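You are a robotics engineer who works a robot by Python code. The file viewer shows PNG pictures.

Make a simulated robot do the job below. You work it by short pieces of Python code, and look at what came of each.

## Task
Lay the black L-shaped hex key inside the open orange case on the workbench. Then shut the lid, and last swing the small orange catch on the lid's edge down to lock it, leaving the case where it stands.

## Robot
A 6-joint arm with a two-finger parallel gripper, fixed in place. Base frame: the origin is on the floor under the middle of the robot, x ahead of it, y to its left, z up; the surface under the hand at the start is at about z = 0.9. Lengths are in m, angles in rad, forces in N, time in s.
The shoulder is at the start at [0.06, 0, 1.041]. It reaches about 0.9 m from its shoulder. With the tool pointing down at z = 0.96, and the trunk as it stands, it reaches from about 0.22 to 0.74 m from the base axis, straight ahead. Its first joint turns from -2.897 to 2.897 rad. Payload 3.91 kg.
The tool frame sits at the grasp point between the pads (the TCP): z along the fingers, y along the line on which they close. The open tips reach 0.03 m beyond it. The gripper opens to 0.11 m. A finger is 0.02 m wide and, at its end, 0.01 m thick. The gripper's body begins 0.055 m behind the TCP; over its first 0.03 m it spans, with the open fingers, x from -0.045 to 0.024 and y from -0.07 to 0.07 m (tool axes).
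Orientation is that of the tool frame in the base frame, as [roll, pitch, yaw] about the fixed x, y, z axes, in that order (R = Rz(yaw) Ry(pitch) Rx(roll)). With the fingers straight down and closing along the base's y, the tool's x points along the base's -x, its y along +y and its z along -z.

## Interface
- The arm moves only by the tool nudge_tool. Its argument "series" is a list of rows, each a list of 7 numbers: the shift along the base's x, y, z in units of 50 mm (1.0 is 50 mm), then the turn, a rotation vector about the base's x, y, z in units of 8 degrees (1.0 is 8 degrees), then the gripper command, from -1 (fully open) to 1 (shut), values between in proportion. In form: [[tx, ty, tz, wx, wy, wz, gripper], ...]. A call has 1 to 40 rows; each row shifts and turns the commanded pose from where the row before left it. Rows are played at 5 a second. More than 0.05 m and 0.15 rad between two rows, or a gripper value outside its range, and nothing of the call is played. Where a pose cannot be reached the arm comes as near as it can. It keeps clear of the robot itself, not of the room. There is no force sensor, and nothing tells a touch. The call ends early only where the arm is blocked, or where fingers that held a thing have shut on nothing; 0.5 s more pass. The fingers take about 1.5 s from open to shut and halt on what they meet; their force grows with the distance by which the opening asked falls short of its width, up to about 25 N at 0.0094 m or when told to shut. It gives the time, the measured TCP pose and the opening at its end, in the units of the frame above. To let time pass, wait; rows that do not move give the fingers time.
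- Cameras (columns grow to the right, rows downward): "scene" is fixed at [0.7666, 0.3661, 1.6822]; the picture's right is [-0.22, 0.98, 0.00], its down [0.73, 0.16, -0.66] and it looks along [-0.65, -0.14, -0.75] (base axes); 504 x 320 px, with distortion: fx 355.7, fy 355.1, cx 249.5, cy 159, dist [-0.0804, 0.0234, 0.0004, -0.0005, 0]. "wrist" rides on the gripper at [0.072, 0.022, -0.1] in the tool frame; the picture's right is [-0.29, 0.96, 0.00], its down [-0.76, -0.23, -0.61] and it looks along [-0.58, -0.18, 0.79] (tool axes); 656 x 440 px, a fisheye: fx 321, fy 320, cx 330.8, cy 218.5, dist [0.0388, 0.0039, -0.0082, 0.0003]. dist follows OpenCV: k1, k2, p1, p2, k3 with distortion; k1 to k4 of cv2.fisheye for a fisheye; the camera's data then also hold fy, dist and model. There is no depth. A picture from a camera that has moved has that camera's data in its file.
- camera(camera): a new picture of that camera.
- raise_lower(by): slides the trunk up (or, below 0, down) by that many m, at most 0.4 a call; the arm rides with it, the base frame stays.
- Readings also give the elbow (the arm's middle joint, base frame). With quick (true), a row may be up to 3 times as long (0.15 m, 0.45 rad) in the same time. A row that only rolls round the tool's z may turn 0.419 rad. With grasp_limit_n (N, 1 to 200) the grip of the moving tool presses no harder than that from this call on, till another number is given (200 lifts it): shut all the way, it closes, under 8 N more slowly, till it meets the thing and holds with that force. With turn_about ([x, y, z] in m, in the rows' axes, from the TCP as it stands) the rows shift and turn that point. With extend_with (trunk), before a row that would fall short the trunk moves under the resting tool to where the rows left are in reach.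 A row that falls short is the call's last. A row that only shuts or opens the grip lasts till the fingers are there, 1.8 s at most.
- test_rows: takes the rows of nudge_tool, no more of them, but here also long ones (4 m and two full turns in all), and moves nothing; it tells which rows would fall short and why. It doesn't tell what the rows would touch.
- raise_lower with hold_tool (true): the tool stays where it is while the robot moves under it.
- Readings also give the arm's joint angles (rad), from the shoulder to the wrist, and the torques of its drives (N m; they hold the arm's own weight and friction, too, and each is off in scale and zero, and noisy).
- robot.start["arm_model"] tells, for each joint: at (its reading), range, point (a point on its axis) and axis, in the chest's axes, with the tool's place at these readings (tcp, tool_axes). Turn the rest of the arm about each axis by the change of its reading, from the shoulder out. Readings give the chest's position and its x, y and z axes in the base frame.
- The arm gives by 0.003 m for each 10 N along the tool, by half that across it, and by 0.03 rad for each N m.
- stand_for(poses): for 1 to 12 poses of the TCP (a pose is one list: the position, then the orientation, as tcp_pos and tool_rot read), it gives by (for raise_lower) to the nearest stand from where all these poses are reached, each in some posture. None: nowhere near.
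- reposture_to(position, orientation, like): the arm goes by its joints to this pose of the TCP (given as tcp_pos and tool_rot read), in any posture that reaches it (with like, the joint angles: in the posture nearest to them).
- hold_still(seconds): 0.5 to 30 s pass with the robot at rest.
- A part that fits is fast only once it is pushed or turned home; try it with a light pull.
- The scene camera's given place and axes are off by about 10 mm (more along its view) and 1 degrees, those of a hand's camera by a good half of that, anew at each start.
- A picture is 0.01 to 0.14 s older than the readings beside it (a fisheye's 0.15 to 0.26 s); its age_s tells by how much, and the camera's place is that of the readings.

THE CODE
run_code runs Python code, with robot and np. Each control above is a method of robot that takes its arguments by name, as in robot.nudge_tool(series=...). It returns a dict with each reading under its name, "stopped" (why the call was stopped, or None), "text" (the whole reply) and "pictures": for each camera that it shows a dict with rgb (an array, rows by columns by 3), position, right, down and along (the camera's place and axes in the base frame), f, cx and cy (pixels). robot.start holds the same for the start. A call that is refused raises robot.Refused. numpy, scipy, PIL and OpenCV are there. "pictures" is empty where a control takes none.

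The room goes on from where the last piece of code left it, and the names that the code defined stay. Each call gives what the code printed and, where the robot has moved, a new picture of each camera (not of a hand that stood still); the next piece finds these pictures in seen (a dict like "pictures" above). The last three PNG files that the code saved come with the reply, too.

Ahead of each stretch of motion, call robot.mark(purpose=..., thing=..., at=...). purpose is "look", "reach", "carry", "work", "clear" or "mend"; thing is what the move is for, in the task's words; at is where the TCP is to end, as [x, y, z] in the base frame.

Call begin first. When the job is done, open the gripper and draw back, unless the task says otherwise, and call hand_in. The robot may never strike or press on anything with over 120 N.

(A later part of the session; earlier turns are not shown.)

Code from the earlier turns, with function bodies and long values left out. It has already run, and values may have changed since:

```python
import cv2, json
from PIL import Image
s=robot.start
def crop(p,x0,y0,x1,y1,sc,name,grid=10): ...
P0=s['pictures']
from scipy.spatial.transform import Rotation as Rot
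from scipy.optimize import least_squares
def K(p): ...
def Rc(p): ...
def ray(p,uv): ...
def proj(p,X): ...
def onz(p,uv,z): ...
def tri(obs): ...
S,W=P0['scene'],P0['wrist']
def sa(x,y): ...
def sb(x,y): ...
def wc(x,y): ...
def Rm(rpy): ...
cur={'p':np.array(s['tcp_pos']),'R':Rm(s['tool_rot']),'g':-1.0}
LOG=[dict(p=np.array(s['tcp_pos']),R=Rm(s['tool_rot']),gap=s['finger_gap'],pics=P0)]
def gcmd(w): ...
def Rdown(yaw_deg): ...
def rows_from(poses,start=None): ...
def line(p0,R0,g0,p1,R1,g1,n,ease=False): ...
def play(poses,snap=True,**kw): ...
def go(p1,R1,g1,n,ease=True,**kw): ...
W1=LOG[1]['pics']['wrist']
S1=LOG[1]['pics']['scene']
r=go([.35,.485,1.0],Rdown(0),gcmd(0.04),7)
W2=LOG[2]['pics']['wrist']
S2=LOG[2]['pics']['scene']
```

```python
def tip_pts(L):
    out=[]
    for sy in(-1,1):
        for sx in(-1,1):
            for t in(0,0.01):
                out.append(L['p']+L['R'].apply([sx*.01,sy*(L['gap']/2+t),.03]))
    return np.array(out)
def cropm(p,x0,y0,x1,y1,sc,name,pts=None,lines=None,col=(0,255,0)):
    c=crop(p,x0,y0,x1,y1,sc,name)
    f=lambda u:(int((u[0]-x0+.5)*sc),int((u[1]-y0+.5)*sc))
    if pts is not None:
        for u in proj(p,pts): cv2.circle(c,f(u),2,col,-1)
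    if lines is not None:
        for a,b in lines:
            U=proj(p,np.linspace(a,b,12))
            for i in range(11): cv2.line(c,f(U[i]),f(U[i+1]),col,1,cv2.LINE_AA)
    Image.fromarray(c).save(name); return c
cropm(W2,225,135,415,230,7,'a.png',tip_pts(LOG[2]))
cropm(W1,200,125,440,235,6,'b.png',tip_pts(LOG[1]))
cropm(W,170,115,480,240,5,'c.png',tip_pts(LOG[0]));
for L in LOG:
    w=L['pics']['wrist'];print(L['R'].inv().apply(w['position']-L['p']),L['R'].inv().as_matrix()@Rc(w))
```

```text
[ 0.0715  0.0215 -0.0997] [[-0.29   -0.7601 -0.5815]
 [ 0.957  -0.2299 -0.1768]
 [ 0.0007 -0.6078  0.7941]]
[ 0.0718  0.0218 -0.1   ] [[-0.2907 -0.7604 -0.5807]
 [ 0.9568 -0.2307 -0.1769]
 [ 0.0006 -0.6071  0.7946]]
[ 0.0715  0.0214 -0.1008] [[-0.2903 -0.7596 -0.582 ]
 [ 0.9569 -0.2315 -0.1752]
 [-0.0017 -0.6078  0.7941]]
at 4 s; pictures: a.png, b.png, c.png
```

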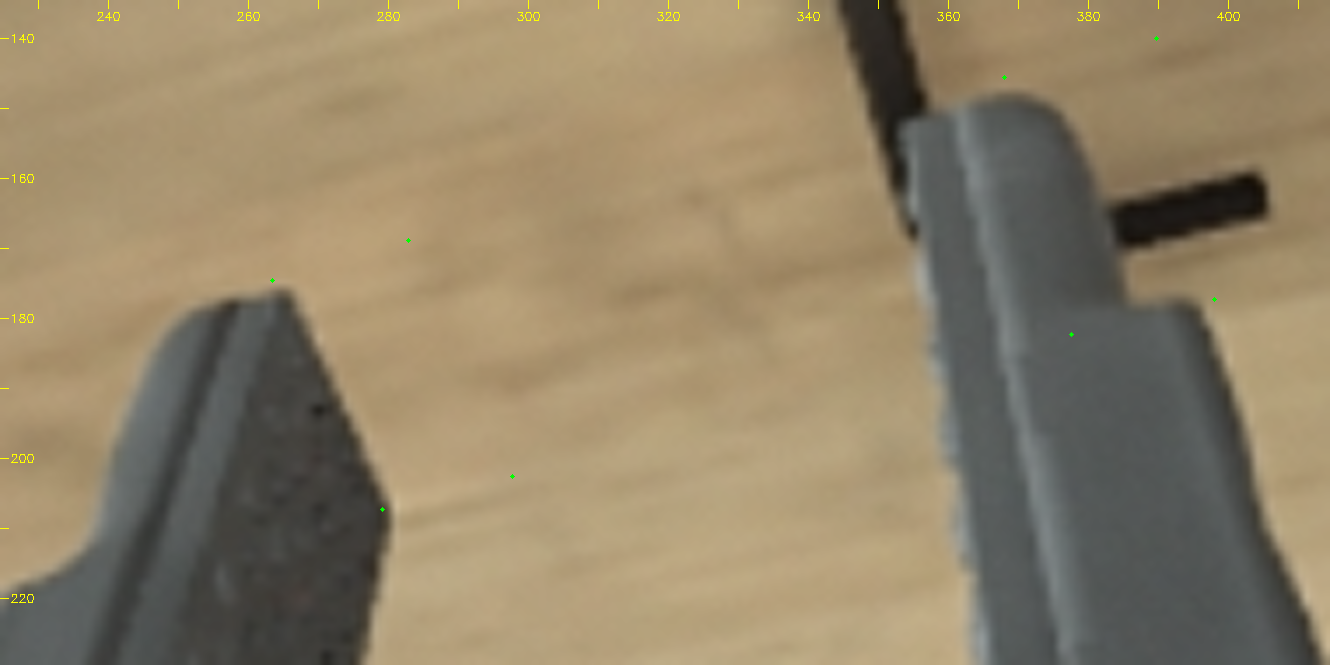

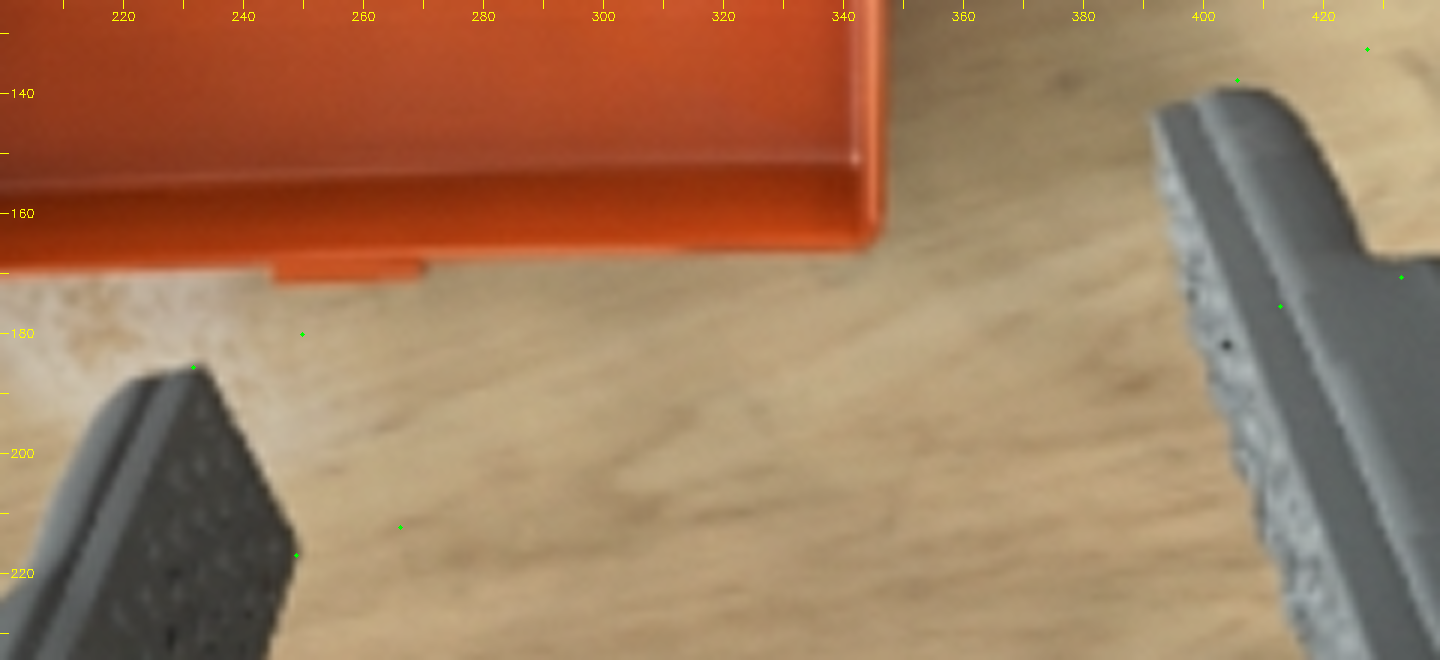

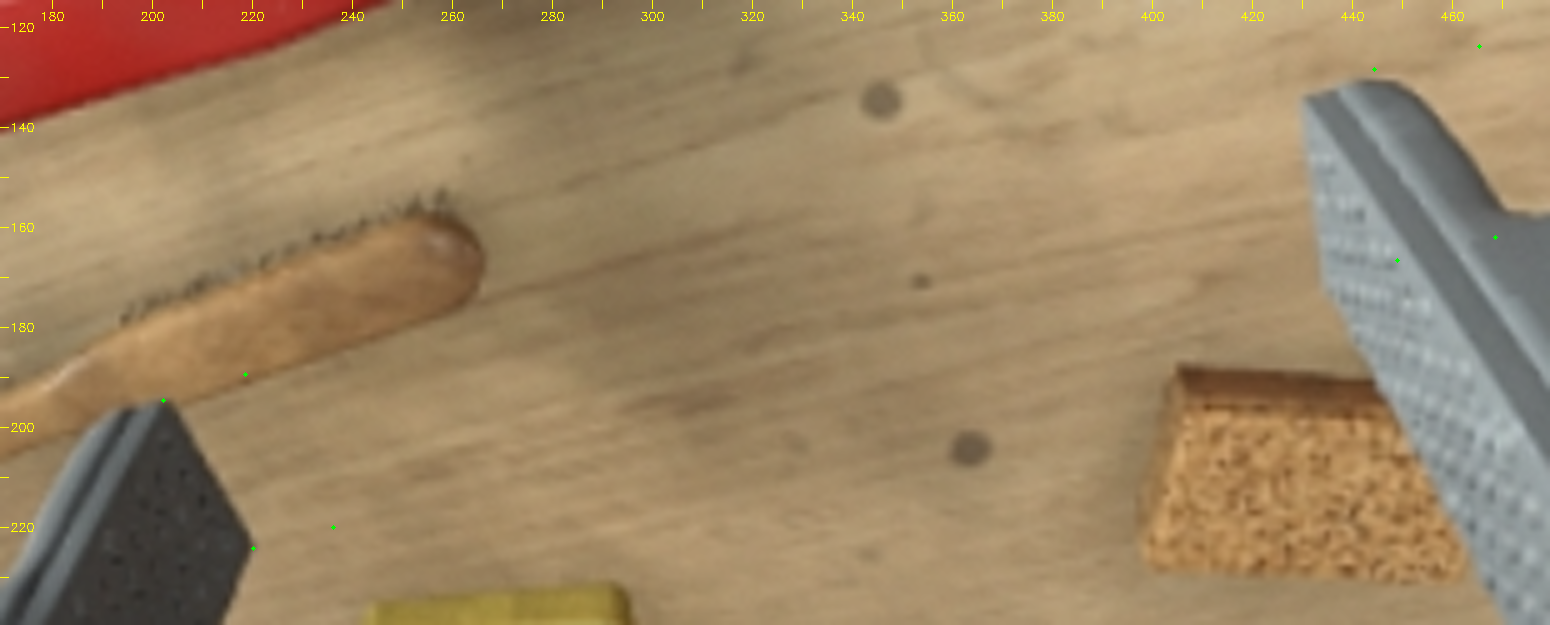

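```python
def blob(p,uv,r):
    g=cv2.cvtColor(p['rgb'],cv2.COLOR_RGB2GRAY).astype(float);u=np.array(uv,float)
    Y,X=np.mgrid[:g.shape[0],:g.shape[1]]
    for i in range(4):
        d=np.hypot(X-u[0],Y-u[1]);bg=np.median(g[(d>r)&(d<r+2.5)]);w=np.clip(bg-g,0,None)*(d<=r);w=np.clip(w-.3*w.max(),0,None)
        u=np.array([(w*X).sum(),(w*Y).sum()])/w.sum()
    return u
def pic(i): return S if i=='S' else LOG[i]['pics']['wrist']
LM={'A':{'S':(160.6,232.7,3.5),0:(355.5,79.5,6),1:(185.3,177,5.5)},
'B':{'S':(137,256,4),0:(345.7,134.7,6)},'C':{'S':(113.3,305.5,4.5),0:(363.5,204.3,6)},
'D':{'S':(120.5,197.5,3.5),0:(229.5,59.5,6),1:(82,162.5,5)},
'E':{'S':(336.6,278.4,2.5),0:(623,51.5,3),1:(533.5,104.5,3.5)},
'F':{'S':(322.4,234.1,2.5),1:(495,17,5),2:(270.5,83,8)},
'G':{'S':(416,257,4),1:(642.5,22,5),2:(596.5,40.5,10)},
'H':{0:(640,116,3.5),1:(566,178,4)},'I':{'S':(125,279,2.5),0:(353.8,170.8,3)}}
OBS={k:{i:blob(pic(i),u[:2],u[2]) for i,u in v.items()} for k,v in LM.items()}
ONT=set(OBS)
OBS['kshort']={'S':sb(400,537),0:wc(1187,135),1:(554.3,78),2:(405.3,162.2)}
OBS['kend']={'S':(338,231.4),2:(321.7,44)}
OBS['cFL']={'S':sa(116,648),0:wc(106,258),1:(80+492/5-.5,5+828/5-.5)}
OBS['cFR']={'S':sa(650,925),0:wc(692,304),1:(80+1329/5-.5,5+805/5-.5)}
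FT=[(2,(1,-1),(265.8,175.8)),(2,(-1,-1),(280.4,207.8)),(2,(1,1),(353.4,151.6)),(1,(1,-1),(233.7,184.8)),(1,(-1,-1),(249.5,215.8)),(1,(1,1),(391.3,142.8)),
(0,(1,-1),(203.5,194.3)),(0,(-1,-1),(220.3,223.7)),(0,(1,1),(430.1,133.7)),(0,(-1,1),(433.9,172.1))]
ST=[(2,-1,(324.3,236.7)),(2,1,(346.9,241.2)),(1,-1,(223.1,178.6)),(1,1,(264.1,186.0))]
t0=np.mean([L['R'].inv().apply(L['pics']['wrist']['position']-L['p']) for L in LOG],0)
R0=Rot.from_matrix([L['R'].inv().as_matrix()@Rc(L['pics']['wrist']) for L in LOG]).mean()
def mk(base,pos,R):
    M=R.as_matrix();q=dict(base);q.update(position=np.array(pos),right=M[:,0],down=M[:,1],along=M[:,2]);return q
def BA(verbose=True):
    names=list(OBS);fr=sorted({i for v in OBS.values() for i in v if i!='S'})
    X0=np.array([tri([(pic(i),np.array(u)) for i,u in OBS[k].items()])[0] for k in names])
    x0=np.r_[np.zeros(12),.9,0.01,np.zeros(6*len(fr)),X0.ravel()]
    def unpack(x):
        tw=t0+x[:3];Rw=Rot.from_rotvec(x[3:6])*R0
        cams={'S':mk(S,S['position']+x[6:9],Rot.from_rotvec(x[9:12])*Rot.from_matrix(Rc(S))),'T':mk(W,tw,Rw)}
        for j,i in enumerate(fr):
            d=x[14+6*j:20+6*j];R=Rot.from_rotvec(d[3:])*LOG[i]['R'];cams[i]=mk(pic(i),LOG[i]['p']+d[:3]+R.apply(tw),R*Rw)
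        return cams,x[14+6*len(fr):].reshape(-1,3),tw,Rw
    def res(x,pr=False):
        cams,X,_,_=unpack(x);r=[x[:3]/.005,x[3:6]/.01,x[6:9]/.012,x[9:12]/.017,[(x[12]-.9)/.02,(x[13]-.01)/.001]]
        for j in range(len(fr)): r+= [x[14+6*j:17+6*j]/.0004,x[17+6*j:20+6*j]/.001]
        for k,P in zip(names,X):
            for i,u in OBS[k].items():
                e=proj(cams[i],P)[0]-u;r.append(e/(.35 if k in ONT else .7))
                if pr and np.abs(e).max()>.6: print(' ',k,i,e)
            if k in ONT: r.append([(P[2]-x[12])/.0002])
        for i,(sx,sy),u in FT:
            e=proj(cams['T'],[sx*x[13],sy*LOG[i]['gap']/2,.03])[0]-u;r.append(e/.9)
            if pr and np.abs(e).max()>.6: print(' ft',i,e)
        for i,sy,u in ST:
            L=LOG[i];e=proj(cams['S'],L['p']+L['R'].apply([-.01,sy*(L['gap']/2+.0042),.03]))[0]-u;r.append(e/.7)
            if pr and np.abs(e).max()>.6: print(' st',i,e)
        return np.concatenate(r)
    o=least_squares(res,x0,x_scale=.001);sd=np.sqrt(np.diag(np.linalg.inv(o.jac.T@o.jac)))
    cams,X,tw,Rw=unpack(o.x)
    if verbose:
        res(o.x,True);print('cost',o.cost,'\n',o.x[:14],'\n',sd[:14])
        for k,P in zip(names,X): print(k,P)
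    return cams,dict(zip(names,X)),tw,Rw,o.x[12]
CAM,PT,tw,Rw,ZT=BA()
def wcam(i):
    L=LOG[i];return mk(L['pics']['wrist'],L['p']+L['R'].apply(tw),L['R']*Rw)
def scam(i):
    q=dict(CAM['S']);q['rgb']=LOG[i]['pics']['scene']['rgb'];return q
for u in[(321.7,44),(343.3,116),(352,150),(317.3,45),(326.2,43)]: print(onz(CAM[2],u,ZT+.0025))
print(onz(CAM[1],(531,80.5),ZT+.0025))
```

```text
D 1 [ 0.7993 -0.4998]
  E S [-1.0803  0.0627]
  F 1 [ 1.2069 -1.3696]
  F 2 [-0.4534  0.9051]
  G S [ 0.7034 -0.2951]
  G 1 [-3.2278  2.0148]
  G 2 [ 1.1396 -1.053 ]
  kshort S [0.0213 1.0558]
  kshort 1 [ 0.9581 -0.5493]
  cFL S [-0.7101 -0.1155]
 ft 2 [1.0224 0.2848]
 ft 2 [-1.3295  0.8295]
 ft 1 [0.6763 0.1803]
 ft 1 [-0.8516  0.2132]
 ft 0 [ 0.7023 -0.7809]
 st 2 [ 0.7087 -0.4266]
 st 2 [-0.4467 -0.77  ]
 st 1 [ 1.5019 -0.1422]
cost 153.82625602775997 
 [-0.0009  0.0067  0.0031 -0.0008  0.0001 -0.0102  0.0125  0.0001  0.0113
  0.0175 -0.0135  0.0007  0.8957  0.0097] 
 [0.0006 0.0003 0.0005 0.0015 0.0038 0.0021 0.0041 0.0033 0.0024 0.0031
 0.0055 0.003  0.0008 0.0002]
A [0.4036 0.0663 0.8957]
B [0.4753 0.0336 0.8957]
C [0.5985 0.0301 0.8957]
D [ 0.3271 -0.08    0.8958]
E [0.4246 0.5037 0.8956]
F [0.3154 0.4629 0.8954]
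G [0.3273 0.6972 0.8959]
H [0.5447 0.5651 0.8957]
I [0.535  0.03   0.8957]
kshort [0.3945 0.5349 0.8956]
kend [0.3005 0.5015 0.8987]
cFL [0.3804 0.0832 0.9268]
cFR [0.4322 0.2674 0.9277]
[0.3005 0.5016 0.8982]
[0.3488 0.5015 0.8982]
[0.3741 0.5009 0.8982]
[0.3004 0.4989 0.8982]
[0.3007 0.5043 0.8982]
[0.3929 0.4985 0.8982]
at 4 s; pictures: none, as the robot has not moved
```

```python
def sheet(name='a.png'):
    tiles=[]
    for k,v in OBS.items():
        for i,u in v.items():
            t=cv2.getRectSubPix(pic(i)['rgb'],(25,25),(float(u[0]),float(u[1])));t=cv2.resize(t,None,fx=6,fy=6,interpolation=cv2.INTER_CUBIC);cv2.circle(t,(75,75),2,(0,255,0),-1);cv2.putText(t,f'{k} {i}',(2,14),0,.5,(255,255,255),1);tiles.append(t)
    while len(tiles)%9: tiles.append(tiles[0]*0)
    Image.fromarray(np.vstack([np.hstack(tiles[j:j+9]) for j in range(0,len(tiles),9)])).save(name)
print(OBS['G'])
OBS['G'][1]=np.array([642.,22.2])
sheet()
CAM,PT,tw,Rw,ZT=BA()
```

```text
{'S': array([415.9811, 256.9055]), 1: array([649.6389,  17.3889]), 2: array([596.3427,  40.7206])}
  cFL S [-0.8936 -0.0649]
 ft 2 [ 0.7215 -0.4413]
 ft 2 [1.0573 0.279 ]
 ft 2 [-0.8743  0.6549]
 ft 0 [-0.7279 -0.0232]
 ft 0 [ 0.7589 -1.074 ]
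 st 2 [-0.8077 -0.3397]
 st 1 [-0.7311 -0.0014]
cost 16.722472520118455 
 [-0.0011  0.0051  0.0028 -0.0101  0.0015 -0.0141  0.0097  0.001   0.0083
  0.0185 -0.0135  0.0013  0.8973  0.0096] 
 [0.0006 0.0003 0.0005 0.0015 0.0038 0.0022 0.0041 0.0033 0.0024 0.0031
 0.0055 0.003  0.0008 0.0002]
A [0.4031 0.0695 0.8973]
B [0.4744 0.0369 0.8973]
C [0.5969 0.0337 0.8973]
D [ 0.3276 -0.0759  0.8973]
E [0.4231 0.507  0.8973]
F [0.3148 0.4643 0.8972]
G [0.3281 0.6951 0.8973]
H [0.544  0.5707 0.8973]
I [0.5338 0.0335 0.8973]
kshort [0.3918 0.5349 0.9008]
kend [0.3006 0.5019 0.901 ]
cFL [0.3802 0.0857 0.9276]
cFR [0.4312 0.2695 0.9295]
at 4 s; pictures: a.png
```

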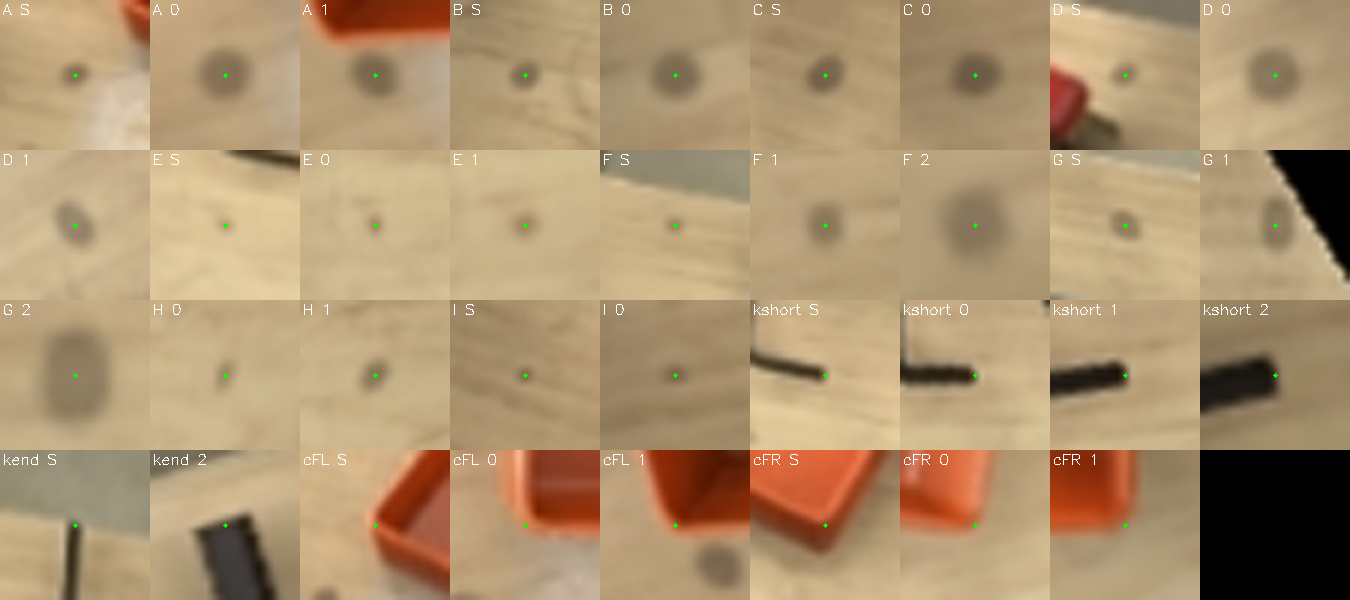

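```python
OBS['G'][1]=np.array([642.3,21.9])
CAM,PT,tw,Rw,ZT=BA(False);print(ZT)
for u in[(321.7,44),(343.3,116),(352,150),(317.3,45),(326.2,43)]: print(onz(CAM[2],u,ZT+.0025))
robot.mark(purpose='reach',thing='black L-shaped hex key',at=[.357,.5015,.929])
R=Rdown(0);g=gcmd(.03)
poses=[([.354,.492,.985],R,g),([.356,.499,.965],R,g),([.357,.5015,.947],R,g),([.357,.5015,.935],R,g),([.357,.5015,.9305],R,g),([.357,.5015,.929],R,g)]
r=play(poses)
cropm(wcam(-1),170,20,480,300,4,'a.png',[PT['kend'],PT['kshort'],PT['F'],PT['E']]);cropm(scam(-1),290,200,390,290,10,'b.png',tip_pts(LOG[-1]));
```

```text
0.8972130263163426
[0.3008 0.5019 0.8997]
[0.3484 0.5019 0.8997]
[0.3733 0.5012 0.8997]
[0.3006 0.4992 0.8997]
[0.3009 0.5045 0.8997]
stopped None t 5.9 tcp [0.3584, 0.501, 0.9302] aim [0.357  0.5015 0.929 ] rot [3.139, 0.003, -3.141] gap 0.0303
  q [-1.035, 0.935, 0.0, 0.99, -0.002, 1.21, 1.035] tau [-0.29, -19.41, 0.35, -3.92, 0.02, 0.16, -0.12]
at 6 s; pictures: scene, wrist, a.png, b.png
```

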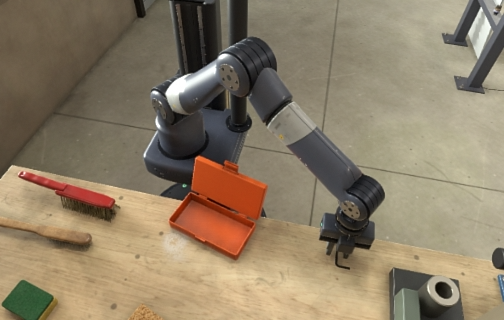

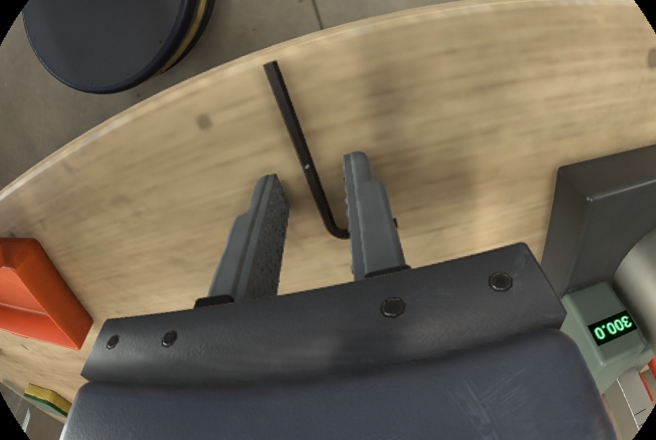

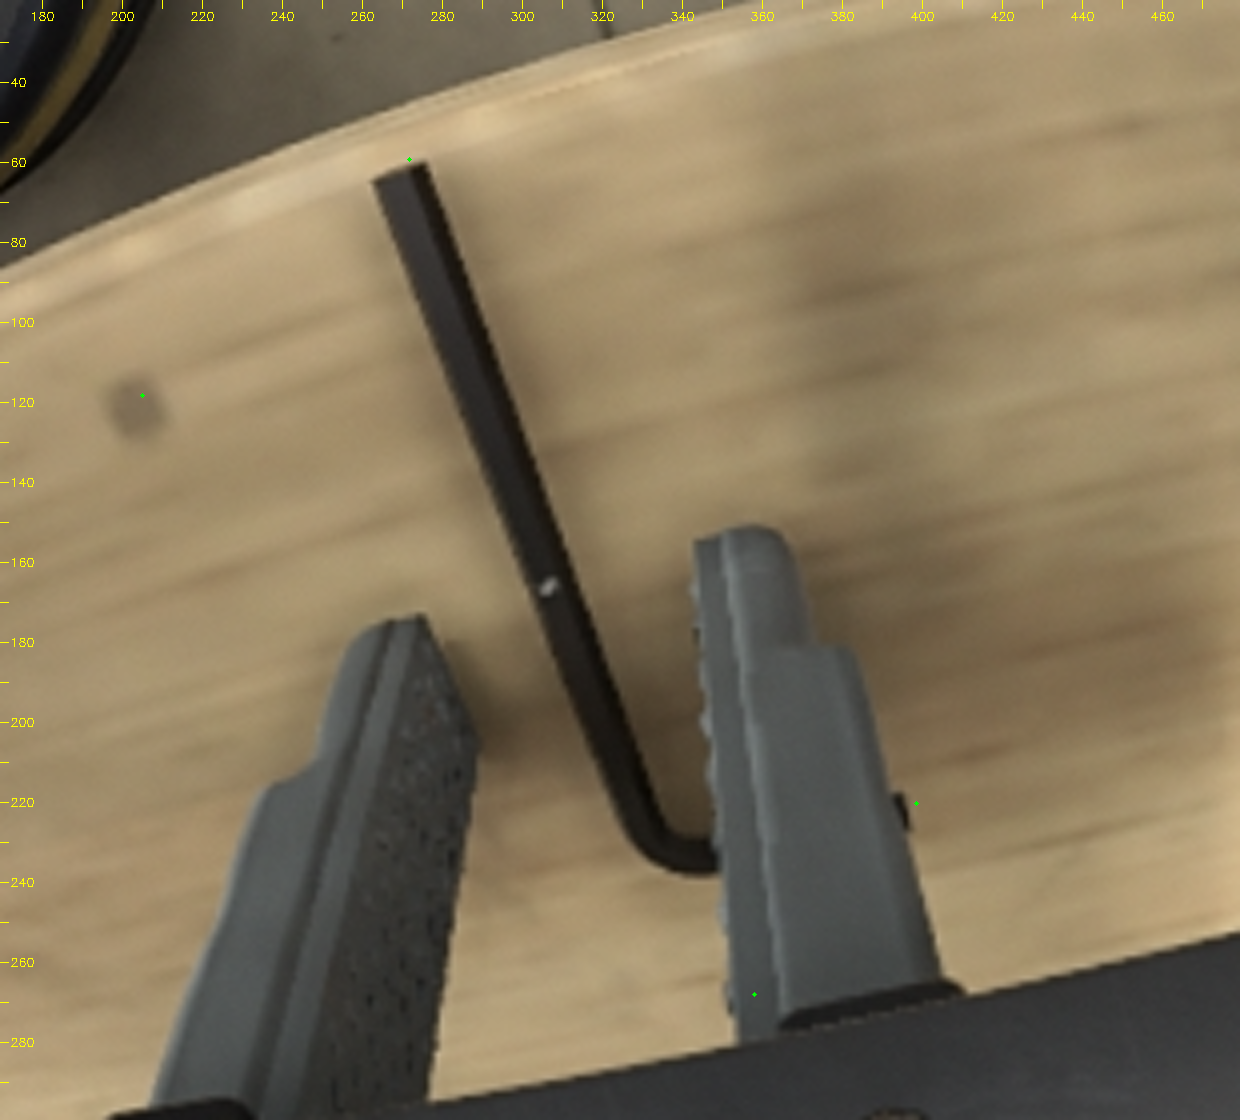

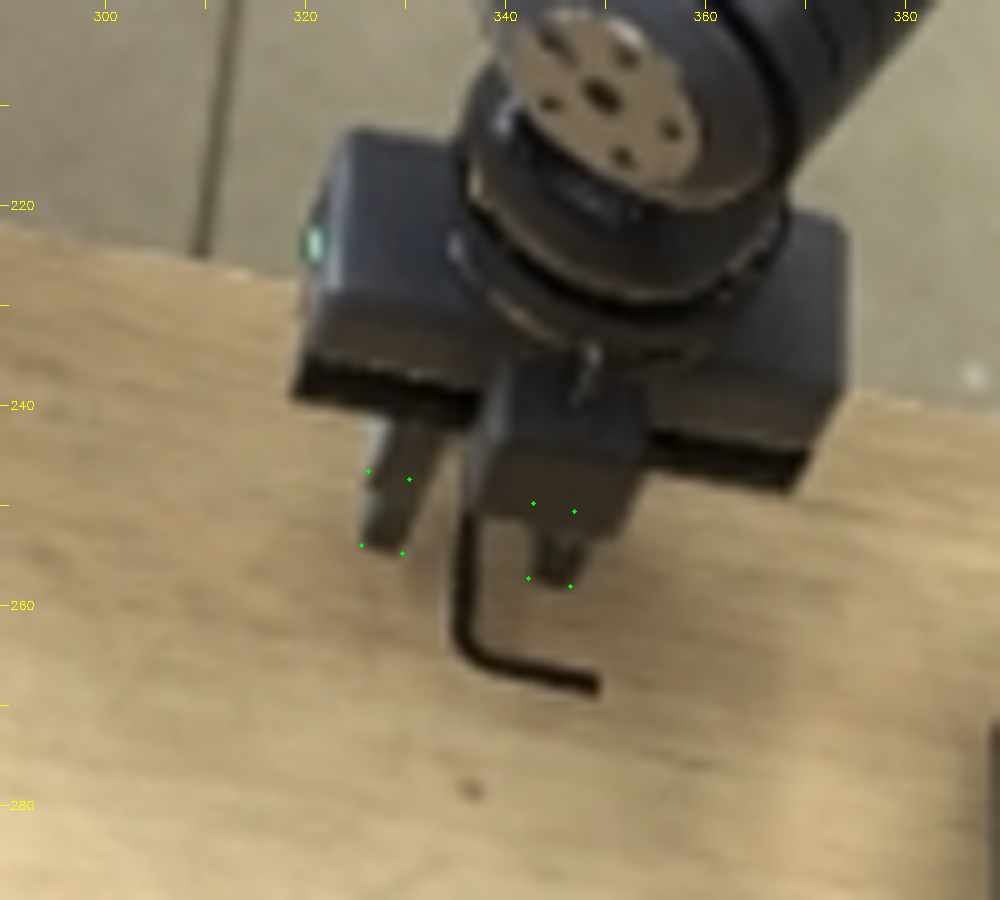

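```python
OBS['F'][3]=blob(pic(3),(203.5,121.5),12)
OBS['kend'][3]=(170+400/4-.5,20+170/4-.5)
OBS['kshort'][3]=(170+908/4-.5,20+811/4-.5)
OBS['spot']={2:(343.3,116),3:(170+548/4-.5,20+586/4-.5),'S':(337,247.8)}
FT+=[(3,(1,-1),(170+425/4-.5,20+613/4-.5)),(3,(1,1),(170+694/4-.5,20+541/4-.5))]
ST+=[(3,-1,(290+381/10-.5,200+549/10-.5)),(3,1,(290+553/10-.5,200+584/10-.5))]
CAM,PT,tw,Rw,ZT=BA()
print(CAM[3]['position']-wcam(3)['position'],CAM[2]['position']-wcam(2)['position'])
L=LOG[3];w=L['pics']['wrist'];print(L['R'].inv().apply(w['position']-L['p']))
print(robot.camera(camera='wrist')['text'])
```

```text
kshort 0 [-0.6028 -0.3574]
  cFL S [-0.8816 -0.0637]
 ft 2 [ 0.7266 -0.4599]
 ft 2 [1.1073 0.2676]
 ft 2 [-0.7835  0.6673]
 ft 0 [-0.7611 -0.0701]
 ft 0 [ 0.8969 -1.    ]
 ft 3 [ 1.0299 -0.3021]
 ft 3 [-1.6736  0.3875]
 st 2 [-0.628  -0.3625]
 st 1 [-0.7053 -0.0502]
cost 24.21026641678082 
 [-0.0007  0.0052  0.0031 -0.0093 -0.0019 -0.0143  0.0085  0.0026  0.0086
  0.0169 -0.0152  0.0031  0.8978  0.0096] 
 [0.0006 0.0003 0.0004 0.0014 0.0033 0.0021 0.0041 0.0032 0.0022 0.003
 0.0053 0.0029 0.0006 0.0002]
A [0.4039 0.0693 0.8978]
B [0.4752 0.0368 0.8978]
C [0.5978 0.0337 0.8978]
D [ 0.3285 -0.0759  0.8978]
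E [0.4236 0.5063 0.8978]
F [0.3156 0.4637 0.8977]
G [0.3284 0.6939 0.8978]
H [0.5446 0.5702 0.8978]
I [0.5346 0.0335 0.8978]
kshort [0.3923 0.5342 0.9009]
kend [0.301  0.5012 0.901 ]
cFL [0.3809 0.0856 0.9279]
cFR [0.4318 0.2693 0.9298]
spot [0.3476 0.5012 0.9035]
[-0.0003  0.0005 -0.0001] [ 0.0003 -0.0008  0.0003]
[ 0.0722  0.0206 -0.1011]
taken
at 6 s; pictures: none, as the robot has not moved
```

```python
p=cur['p']+[0,0,-.002];R=cur['R']
r=play([(p,R,gcmd(.02)),(p,R,1.0)])
cropm(wcam(-1),170,20,480,300,4,'a.png',[PT['kend'],PT['kshort'],PT['F'],PT['spot']]);
```

```text
stopped None t 6.8 tcp [0.3581, 0.5005, 0.9301] aim [0.3584 0.501  0.9282] rot [-3.14, 0.003, -3.139] gap 0.0047
  q [-1.035, 0.937, 0.0, 0.986, -0.002, 1.213, 1.035] tau [-0.4, -17.32, 0.18, -3.04, 0.15, -0.36, -0.01]
at 7 s; pictures: scene, wrist, a.png
```

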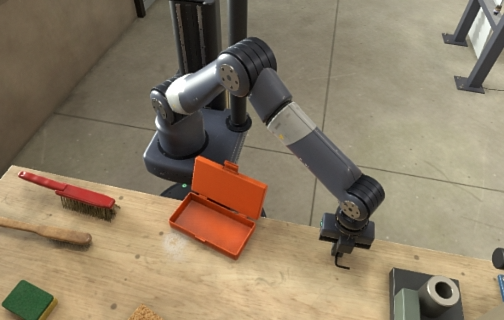

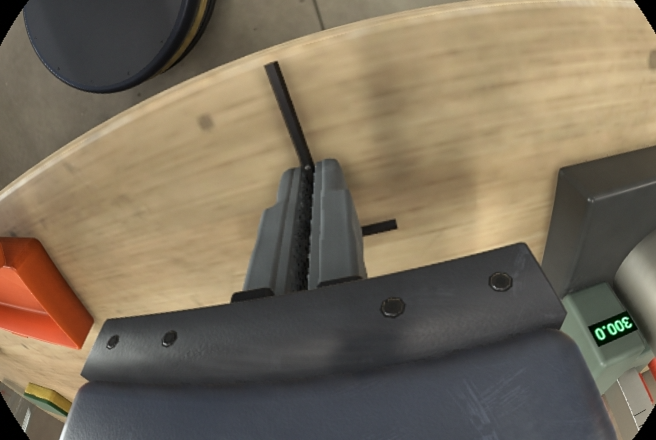

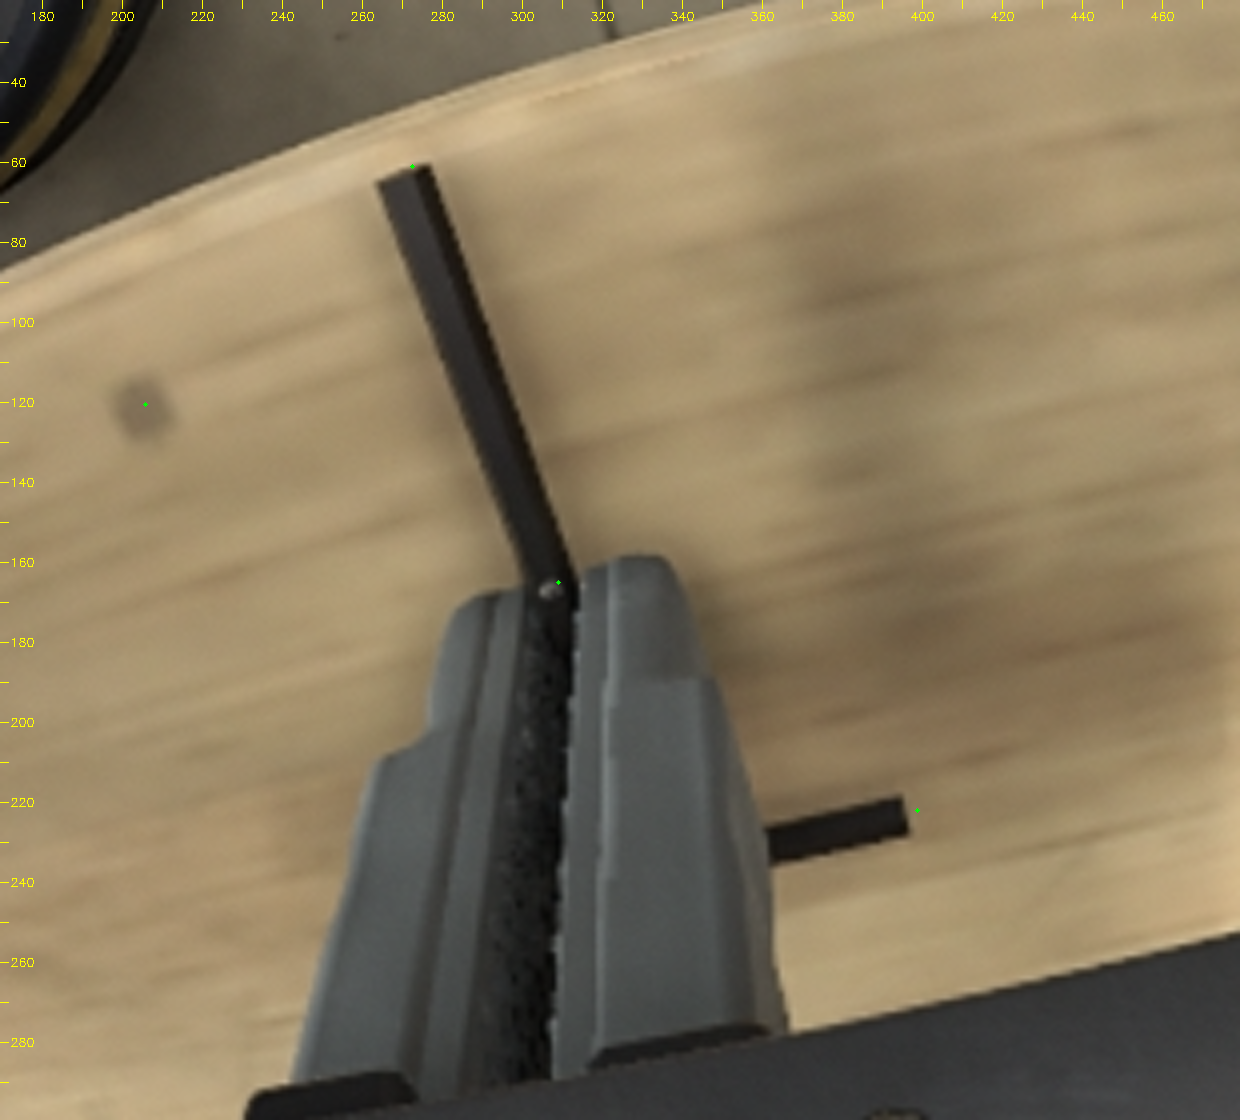

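```python
import inspect
ZP=(.9,.0004)
def BA(verbose=True):
    names=list(OBS);fr=sorted({i for v in OBS.values() for i in v if i!='S'})
    X0=np.array([tri([(pic(i),np.array(u)) for i,u in OBS[k].items()])[0] for k in names])
    x0=np.r_[np.zeros(12),.9,0.01,0.03,np.zeros(6*len(fr)),X0.ravel()]
    def unpack(x):
        tw=t0+x[:3];Rw=Rot.from_rotvec(x[3:6])*R0
        cams={'S':mk(S,S['position']+x[6:9],Rot.from_rotvec(x[9:12])*Rot.from_matrix(Rc(S))),'T':mk(W,tw,Rw)}
        for j,i in enumerate(fr):
            d=x[15+6*j:21+6*j];R=Rot.from_rotvec(d[3:])*LOG[i]['R'];cams[i]=mk(pic(i),LOG[i]['p']+d[:3]+R.apply(tw),R*Rw)
        return cams,x[15+6*len(fr):].reshape(-1,3),tw,Rw
    def res(x,pr=False):
        cams,X,_,_=unpack(x);r=[x[:3]/.005,x[3:6]/.01,x[6:9]/.012,x[9:12]/.017,[(x[12]-ZP[0])/ZP[1],(x[13]-.01)/.001,(x[14]-.03)/.001]]
        for j in range(len(fr)): r+= [x[15+6*j:18+6*j]/.0005,x[18+6*j:21+6*j]/.0012]
        for k,P in zip(names,X):
            for i,u in OBS[k].items():
                e=proj(cams[i],P)[0]-u;r.append(e/(.35 if k in ONT else .8))
                if pr and np.abs(e).max()>.9: print(' ',k,i,e)
            if k in ONT: r.append([(P[2]-x[12])/.0002])
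        for i,(sx,sy),u in FT:
            e=proj(cams['T'],[sx*x[13],sy*LOG[i]['gap']/2,x[14]])[0]-u;r.append(e/.9)
            if pr and np.abs(e).max()>.9: print(' ft',i,e)
        for i,sy,u in ST:
            L=LOG[i];e=proj(cams['S'],L['p']+L['R'].apply([-.01,sy*(L['gap']/2+.0042),x[14]]))[0]-u;r.append(e/.7)
            if pr and np.abs(e).max()>.9: print(' st',i,e)
        return np.concatenate(r)
    o=least_squares(res,x0,x_scale=.001);sd=np.sqrt(np.diag(np.linalg.inv(o.jac.T@o.jac)))
    cams,X,tw,Rw=unpack(o.x)
    if verbose:
        res(o.x,True);print('cost',o.cost,'\n',o.x[:15],'\n',sd[:15])
        for k,P in zip(names,X): print(k,P)
    return cams,dict(zip(names,X)),tw,Rw,o.x[12]
CAM,PT,tw,Rw,ZT=BA()
def w1(x,y): return np.array((80+x/5-.5,5+y/5-.5))
def w1b(x,y): return np.array((150+x/12-.5,15+y/12-.5))
cp={'FL':(sa(108,648),w1(488,835)),'FR':(sa(652,930),w1(1337,810)),'BL':(sa(283,414),w1(378,422)),'BR':(sa(808,663),w1(1340,345)),
'lidInL':(sa(322,148),w1(55,353)),'lidInR':(sa(880,390),w1(1385,190)),'lidOutL':(sa(352,120),w1(52,243)),'lidOutR':(sa(905,360),w1(1380,62)),
'catchL':(sa(562,162),w1b(160,295)),'catchR':(sa(668,205),w1b(830,185)),'nubL':(sa(320,774),w1(828,838)),'nubR':(sa(398,815),w1(955,832))}
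C={}
for k,(a,b) in cp.items():
    C[k],e=tri([(CAM['S'],np.array(a)),(CAM[1],b)]);print(k,C[k],e)
crop(W2,0,165,160,305,8,'a.png');
```

```text
ft 2 [1.1461 0.2131]
 ft 0 [ 0.7421 -1.0214]
 ft 3 [ 1.0757 -0.3343]
 ft 3 [-1.7065  0.3744]
cost 22.626963147760392 
 [-0.0006  0.0051  0.0016 -0.0096 -0.002  -0.0145  0.009   0.0024  0.0093
  0.017  -0.014   0.0028  0.8998  0.0096  0.0286] 
 [0.0006 0.0003 0.0007 0.0015 0.0034 0.0022 0.0041 0.0033 0.0025 0.0031
 0.0053 0.003  0.0004 0.0002 0.0006]
A [0.4037 0.0697 0.8998]
B [0.475  0.0371 0.8998]
C [0.5974 0.0341 0.8998]
D [ 0.3284 -0.0754  0.8998]
E [0.4235 0.5063 0.8998]
F [0.3154 0.4637 0.8997]
G [0.3283 0.6937 0.8998]
H [0.5443 0.5702 0.8998]
I [0.5344 0.0338 0.8998]
kshort [0.3921 0.5341 0.9027]
kend [0.3009 0.5012 0.9028]
cFL [0.3807 0.0858 0.9297]
cFR [0.4316 0.2694 0.9316]
spot [0.3476 0.5012 0.9052]
FL [0.3815 0.0857 0.9316] [array([-0.2, -0.2]), array([ 0.5, -0.1])]
FR [0.4336 0.2707 0.9316] [array([-0.1, -0. ]), array([ 0.1, -0. ])]
BL [0.2866 0.1105 0.9325] [array([-0., -0.]), array([ 0.1, -0. ])]
BR [0.3375 0.2962 0.931 ] [array([0.1, 0. ]), array([-0.3,  0.1])]
lidInL [0.2489 0.1215 1.0257] [array([-0., -0.]), array([ 0.2, -0. ])]
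lidInR [0.299  0.3068 1.0252] [array([0.2, 0. ]), array([-0.7,  0.3])]
lidOutL [0.2332 0.1262 1.0217] [array([0.1, 0.2]), array([-0.7,  0. ])]
lidOutR [0.2834 0.311  1.0203] [array([ 0., -0.]), array([-0.1,  0.1])]
catchL [0.2551 0.2007 1.0475] [array([0., 0.]), array([-0.1,  0. ])]
catchR [0.2645 0.2353 1.0483] [array([-0., -0.]), array([ 0., -0.])]
nubL [0.4078 0.1627 0.9318] [array([-0.1, -0.1]), array([ 0.3, -0.1])]
nubR [0.4153 0.1896 0.9313] [array([0.1, 0. ]), array([-0.2,  0.1])]
at 7 s; pictures: a.png
```

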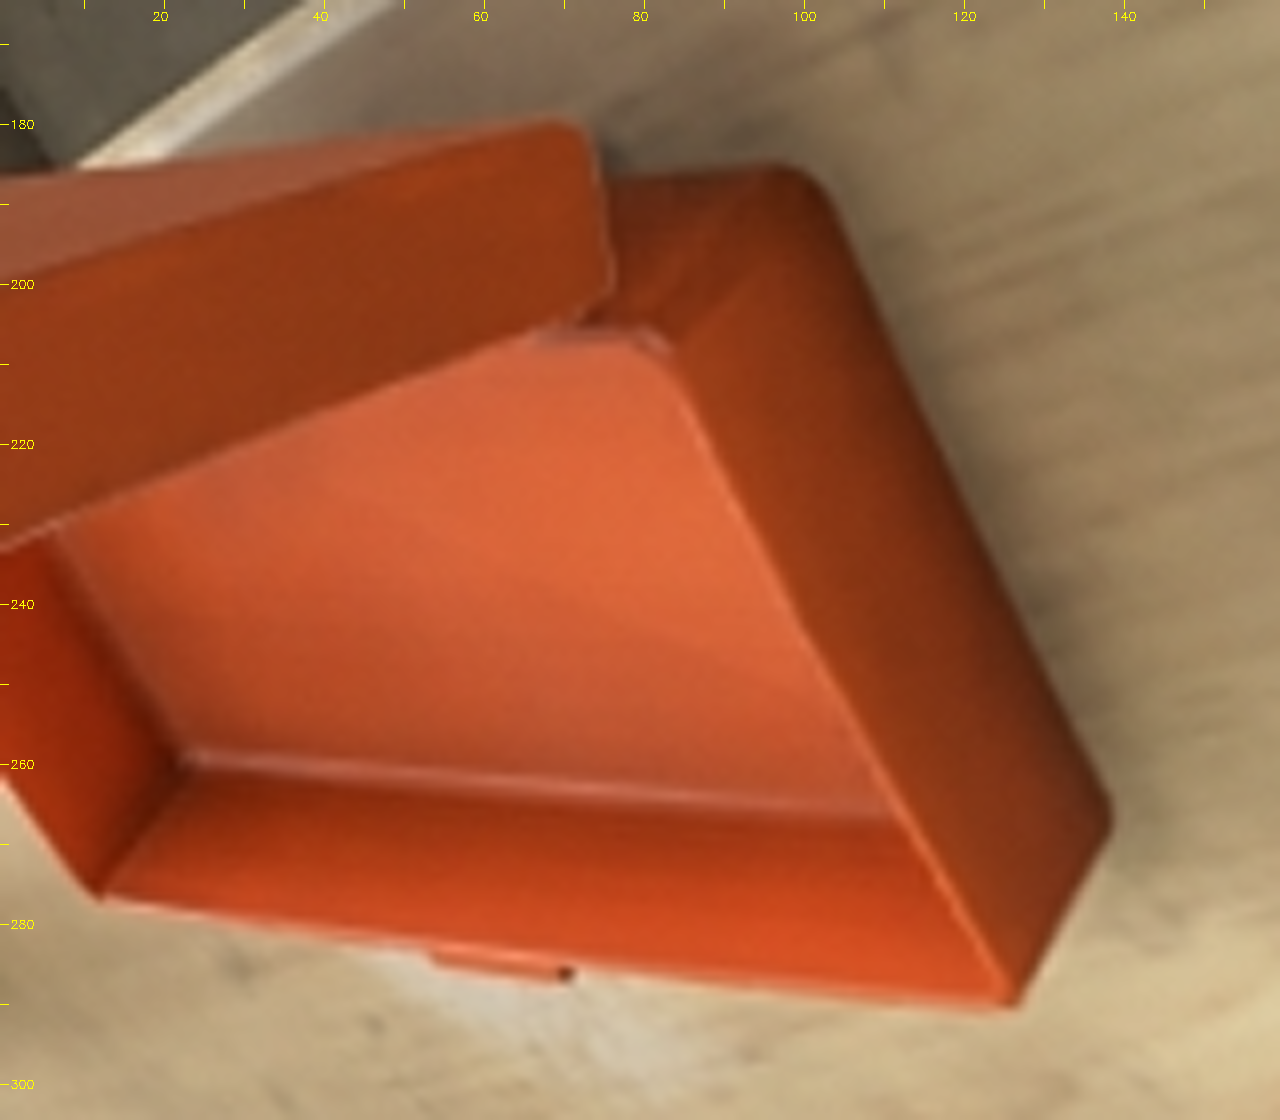

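```python
from scipy.interpolate import PchipInterpolator
O=(C['FL']+C['FR']+C['BL']+C['BR'])/4;O[2]=0
v=(C['FR']-C['FL']+C['BR']-C['BL']+C['lidInR']-C['lidInL']);v[2]=0;v/=np.linalg.norm(v);u_=np.array([v[1],-v[0],0]);YAW=np.degrees(np.arctan2(v[1],v[0]))
U,V=u_,v
def cw(a,b,z): return O+a*U+b*V+np.array([0,0,z])
def wcs(P): d=np.array(P)-O;return np.array([d@U,d@V,d[2]])
print(O,YAW)
for k in C: print(k,wcs(C[k]))
fl,e=tri([(CAM[1],w1(535,770)),(CAM[2],np.array((182/8-.5,165+762/8-.5)))]);print('floor',wcs(fl),e)
def bez(ctrl,n,ease=.5):
    ctrl=np.array(ctrl,float);T=np.linspace(0,1,400);from scipy.special import comb
    m=len(ctrl)-1;Pp=sum(comb(m,i)*((1-T)**(m-i)*T**i)[:,None]*ctrl[i] for i in range(m+1))
    sl=np.r_[0,np.cumsum(np.linalg.norm(np.diff(Pp,axis=0),axis=1))];t=np.arange(1,n+1)/n;t=(1-ease)*t+ease*(3*t*t-2*t**3)
    return np.array([np.interp(t*sl[-1],sl,Pp[:,k]) for k in range(3)]).T
def slerp(Ra,Rb,t): return Rot.from_rotvec((Rb*Ra.inv()).as_rotvec()*float(np.clip(t,0,1)))*Ra
p0=cur['p'].copy();p1=cw(.012,.01,.975)
n=13
pts=bez([p0+[0,0,.008],p0+[0,0,.09],p0+[0,-.03,.09],p1+[0,.03,.05],p1+[0,0,.04],p1],n,.7)
poses=[(p0+[0,0,.008],cur['R'],1.)]+[(q,slerp(cur['R'],Rdown(YAW),(i)/10.5),1.) for i,q in enumerate(pts)]
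for q,Q,g in poses: print(wcs(q))
print(robot.test_rows(series=rows_from(poses))['text'])
robot.mark(purpose='carry',thing='black L-shaped hex key',at=[float(x) for x in cw(.012,.01,.934)])
r=play(poses)
cropm(wcam(-1),0,0,656,440,2,'a.png',list(C.values()));
```

```text
[0.3598 0.1908 0.    ] 74.60037036993108
FL [ 0.0488 -0.0956  0.9316]
FR [0.0499 0.0966 0.9316]
BL [-0.0492 -0.0968  0.9325]
BR [-0.0495  0.0957  0.931 ]
lidInL [-0.0886 -0.0962  1.0257]
lidInR [-0.0894  0.0957  1.0252]
lidOutL [-0.1049 -0.0959  1.0217]
lidOutR [-0.1057  0.0956  1.0203]
catchL [-0.1036 -0.0182  1.0475]
catchR [-0.1037  0.0176  1.0483]
nubL [ 0.0537 -0.0143  0.9318]
nubR [0.0538 0.0136 0.9313]
floor [ 0.0472 -0.0961  0.9011] [array([-0.3, -0.5]), array([0.3, 0.5])]
[-0.0839  0.2981  0.9381]
[-0.0838  0.2978  0.9509]
[-0.0827  0.2941  0.9709]
[-0.0778  0.279   0.992 ]
[-0.0688  0.2518  1.0051]
[-0.0578  0.2191  1.012 ]
[-0.046   0.1839  1.0156]
[-0.0339  0.148   1.017 ]
[-0.022   0.1127  1.0165]
[-0.0108  0.0794  1.0142]
[-0.0009  0.0497  1.0097]
[0.0071 0.0255 1.0016]
[0.0114 0.0119 0.9875]
[0.012 0.01  0.975]
every row is in reach
stopped None t 10.8 tcp [0.371, 0.197, 0.9728] aim [0.3741 0.1972 0.975 ] rot [3.136, -0.006, -1.839] gap 0.0049
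  q [-0.564, 0.382, 0.0, 1.78, 0.0, 0.984, -0.738] tau [-0.68, -11.8, 0.15, -3.79, -0.12, 0.01, -0.03]
at 11 s; pictures: scene, wrist, a.png
```

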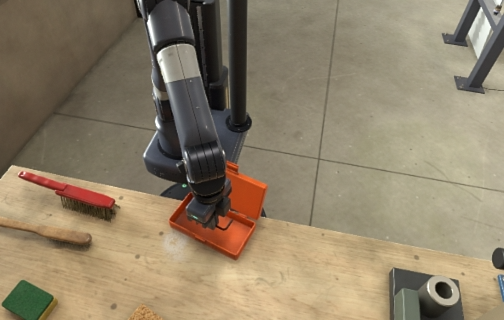

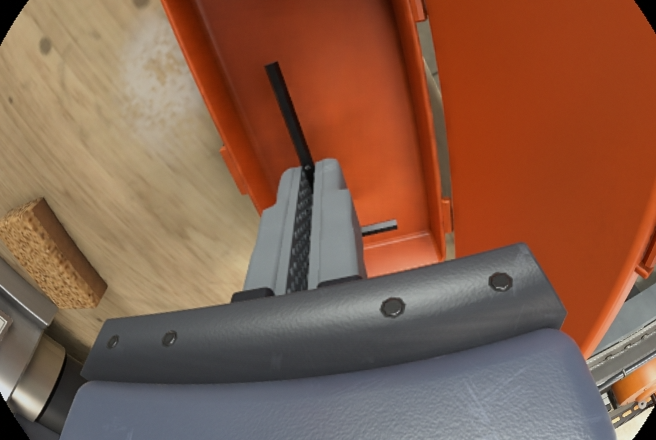

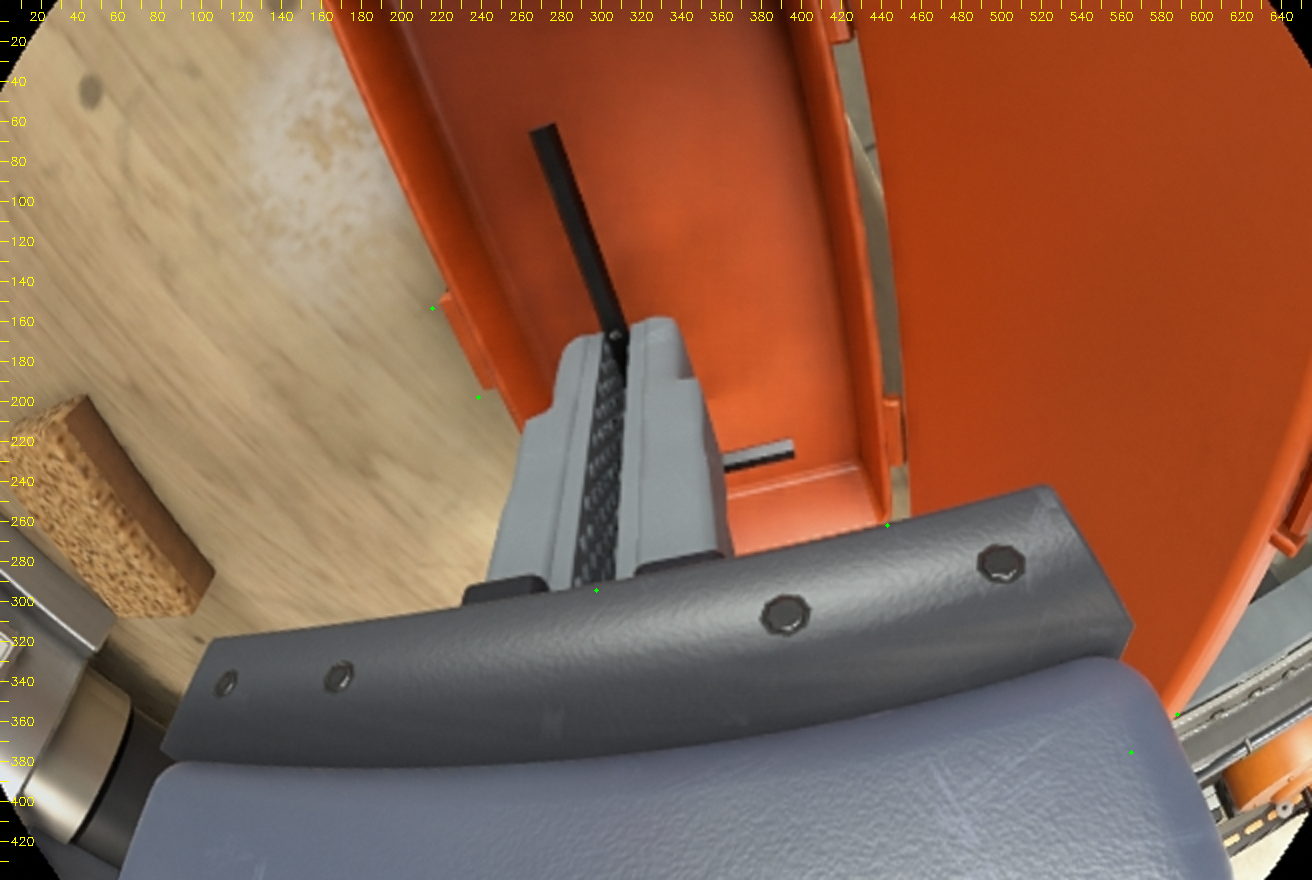

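```python
# the commanded pose carries over between calls: track it rather than the noisy reading
Rcmd=Rm([np.pi,0,np.pi])
for i,aim in[(0,Rdown(0)),(1,Rdown(0)),(2,Rdown(0)),(4,Rdown(YAW))]: Rcmd=(aim*LOG[i]['R'].inv())*Rcmd
print(Rcmd.as_euler('xyz'))
cur['p']=np.array([.3724,.1978,.972]);cur['R']=Rcmd
def play(poses,snap=True,**kw):
    rows=rows_from(poses)
    r=robot.nudge_tool(series=rows,**kw)
    cur['p']=np.array(poses[-1][0]);cur['R']=poses[-1][1];cur['g']=rows[-1][6]
    p=np.array(r['tcp_pos']);R=Rm(r['tool_rot'])
    if r['stopped']: cur['p']=p;cur['R']=R;print(r['text'])
    if snap:
        pics={c:robot.camera(camera=c)['pictures'][c] for c in('scene','wrist')}
        w=pics['wrist'];R2=Rot.from_matrix(Rc(w))*R0.inv();p2=w['position']-R2.apply([.072,.022,-.1])
        p=(p+p2)/2;R=slerp(R,R2,.5)
        LOG.append(dict(p=p,R=R,gap=r['finger_gap'],pics=pics,r=r))
    print('stopped',r['stopped'],'t',r['time_s'],'tcp',p,'case',wcs(p),'err(case)',wcs(p)-wcs(poses[-1][0]),'roterr',(R*poses[-1][1].inv()).as_rotvec(),'gap',r['finger_gap'])
    print('  q',r['joint angles'],'tau',r['joint torques'],'frame',len(LOG)-1)
    return r
R=Rdown(YAW)
poses=[(cw(.012,.01,z),R,1.) for z in(.963,.949,.939,.935,.9333)]
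r=play(poses)
```

```text
[ 3.1376  0.001  -1.8406]
stopped None t 12.1 tcp [0.3756 0.1979 0.9336] case [0.0134 0.011  0.9336] err(case) [0.0014 0.001  0.0003] roterr [ 0.0014 -0.0043 -0.0001] gap 0.0049
  q [-0.562, 0.459, 0.0, 1.82, -0.002, 0.859, -0.738] tau [0.84, -11.51, 0.01, -2.42, -0.26, 0.22, -0.15] frame 6
at 12 s; pictures: scene, wrist
```

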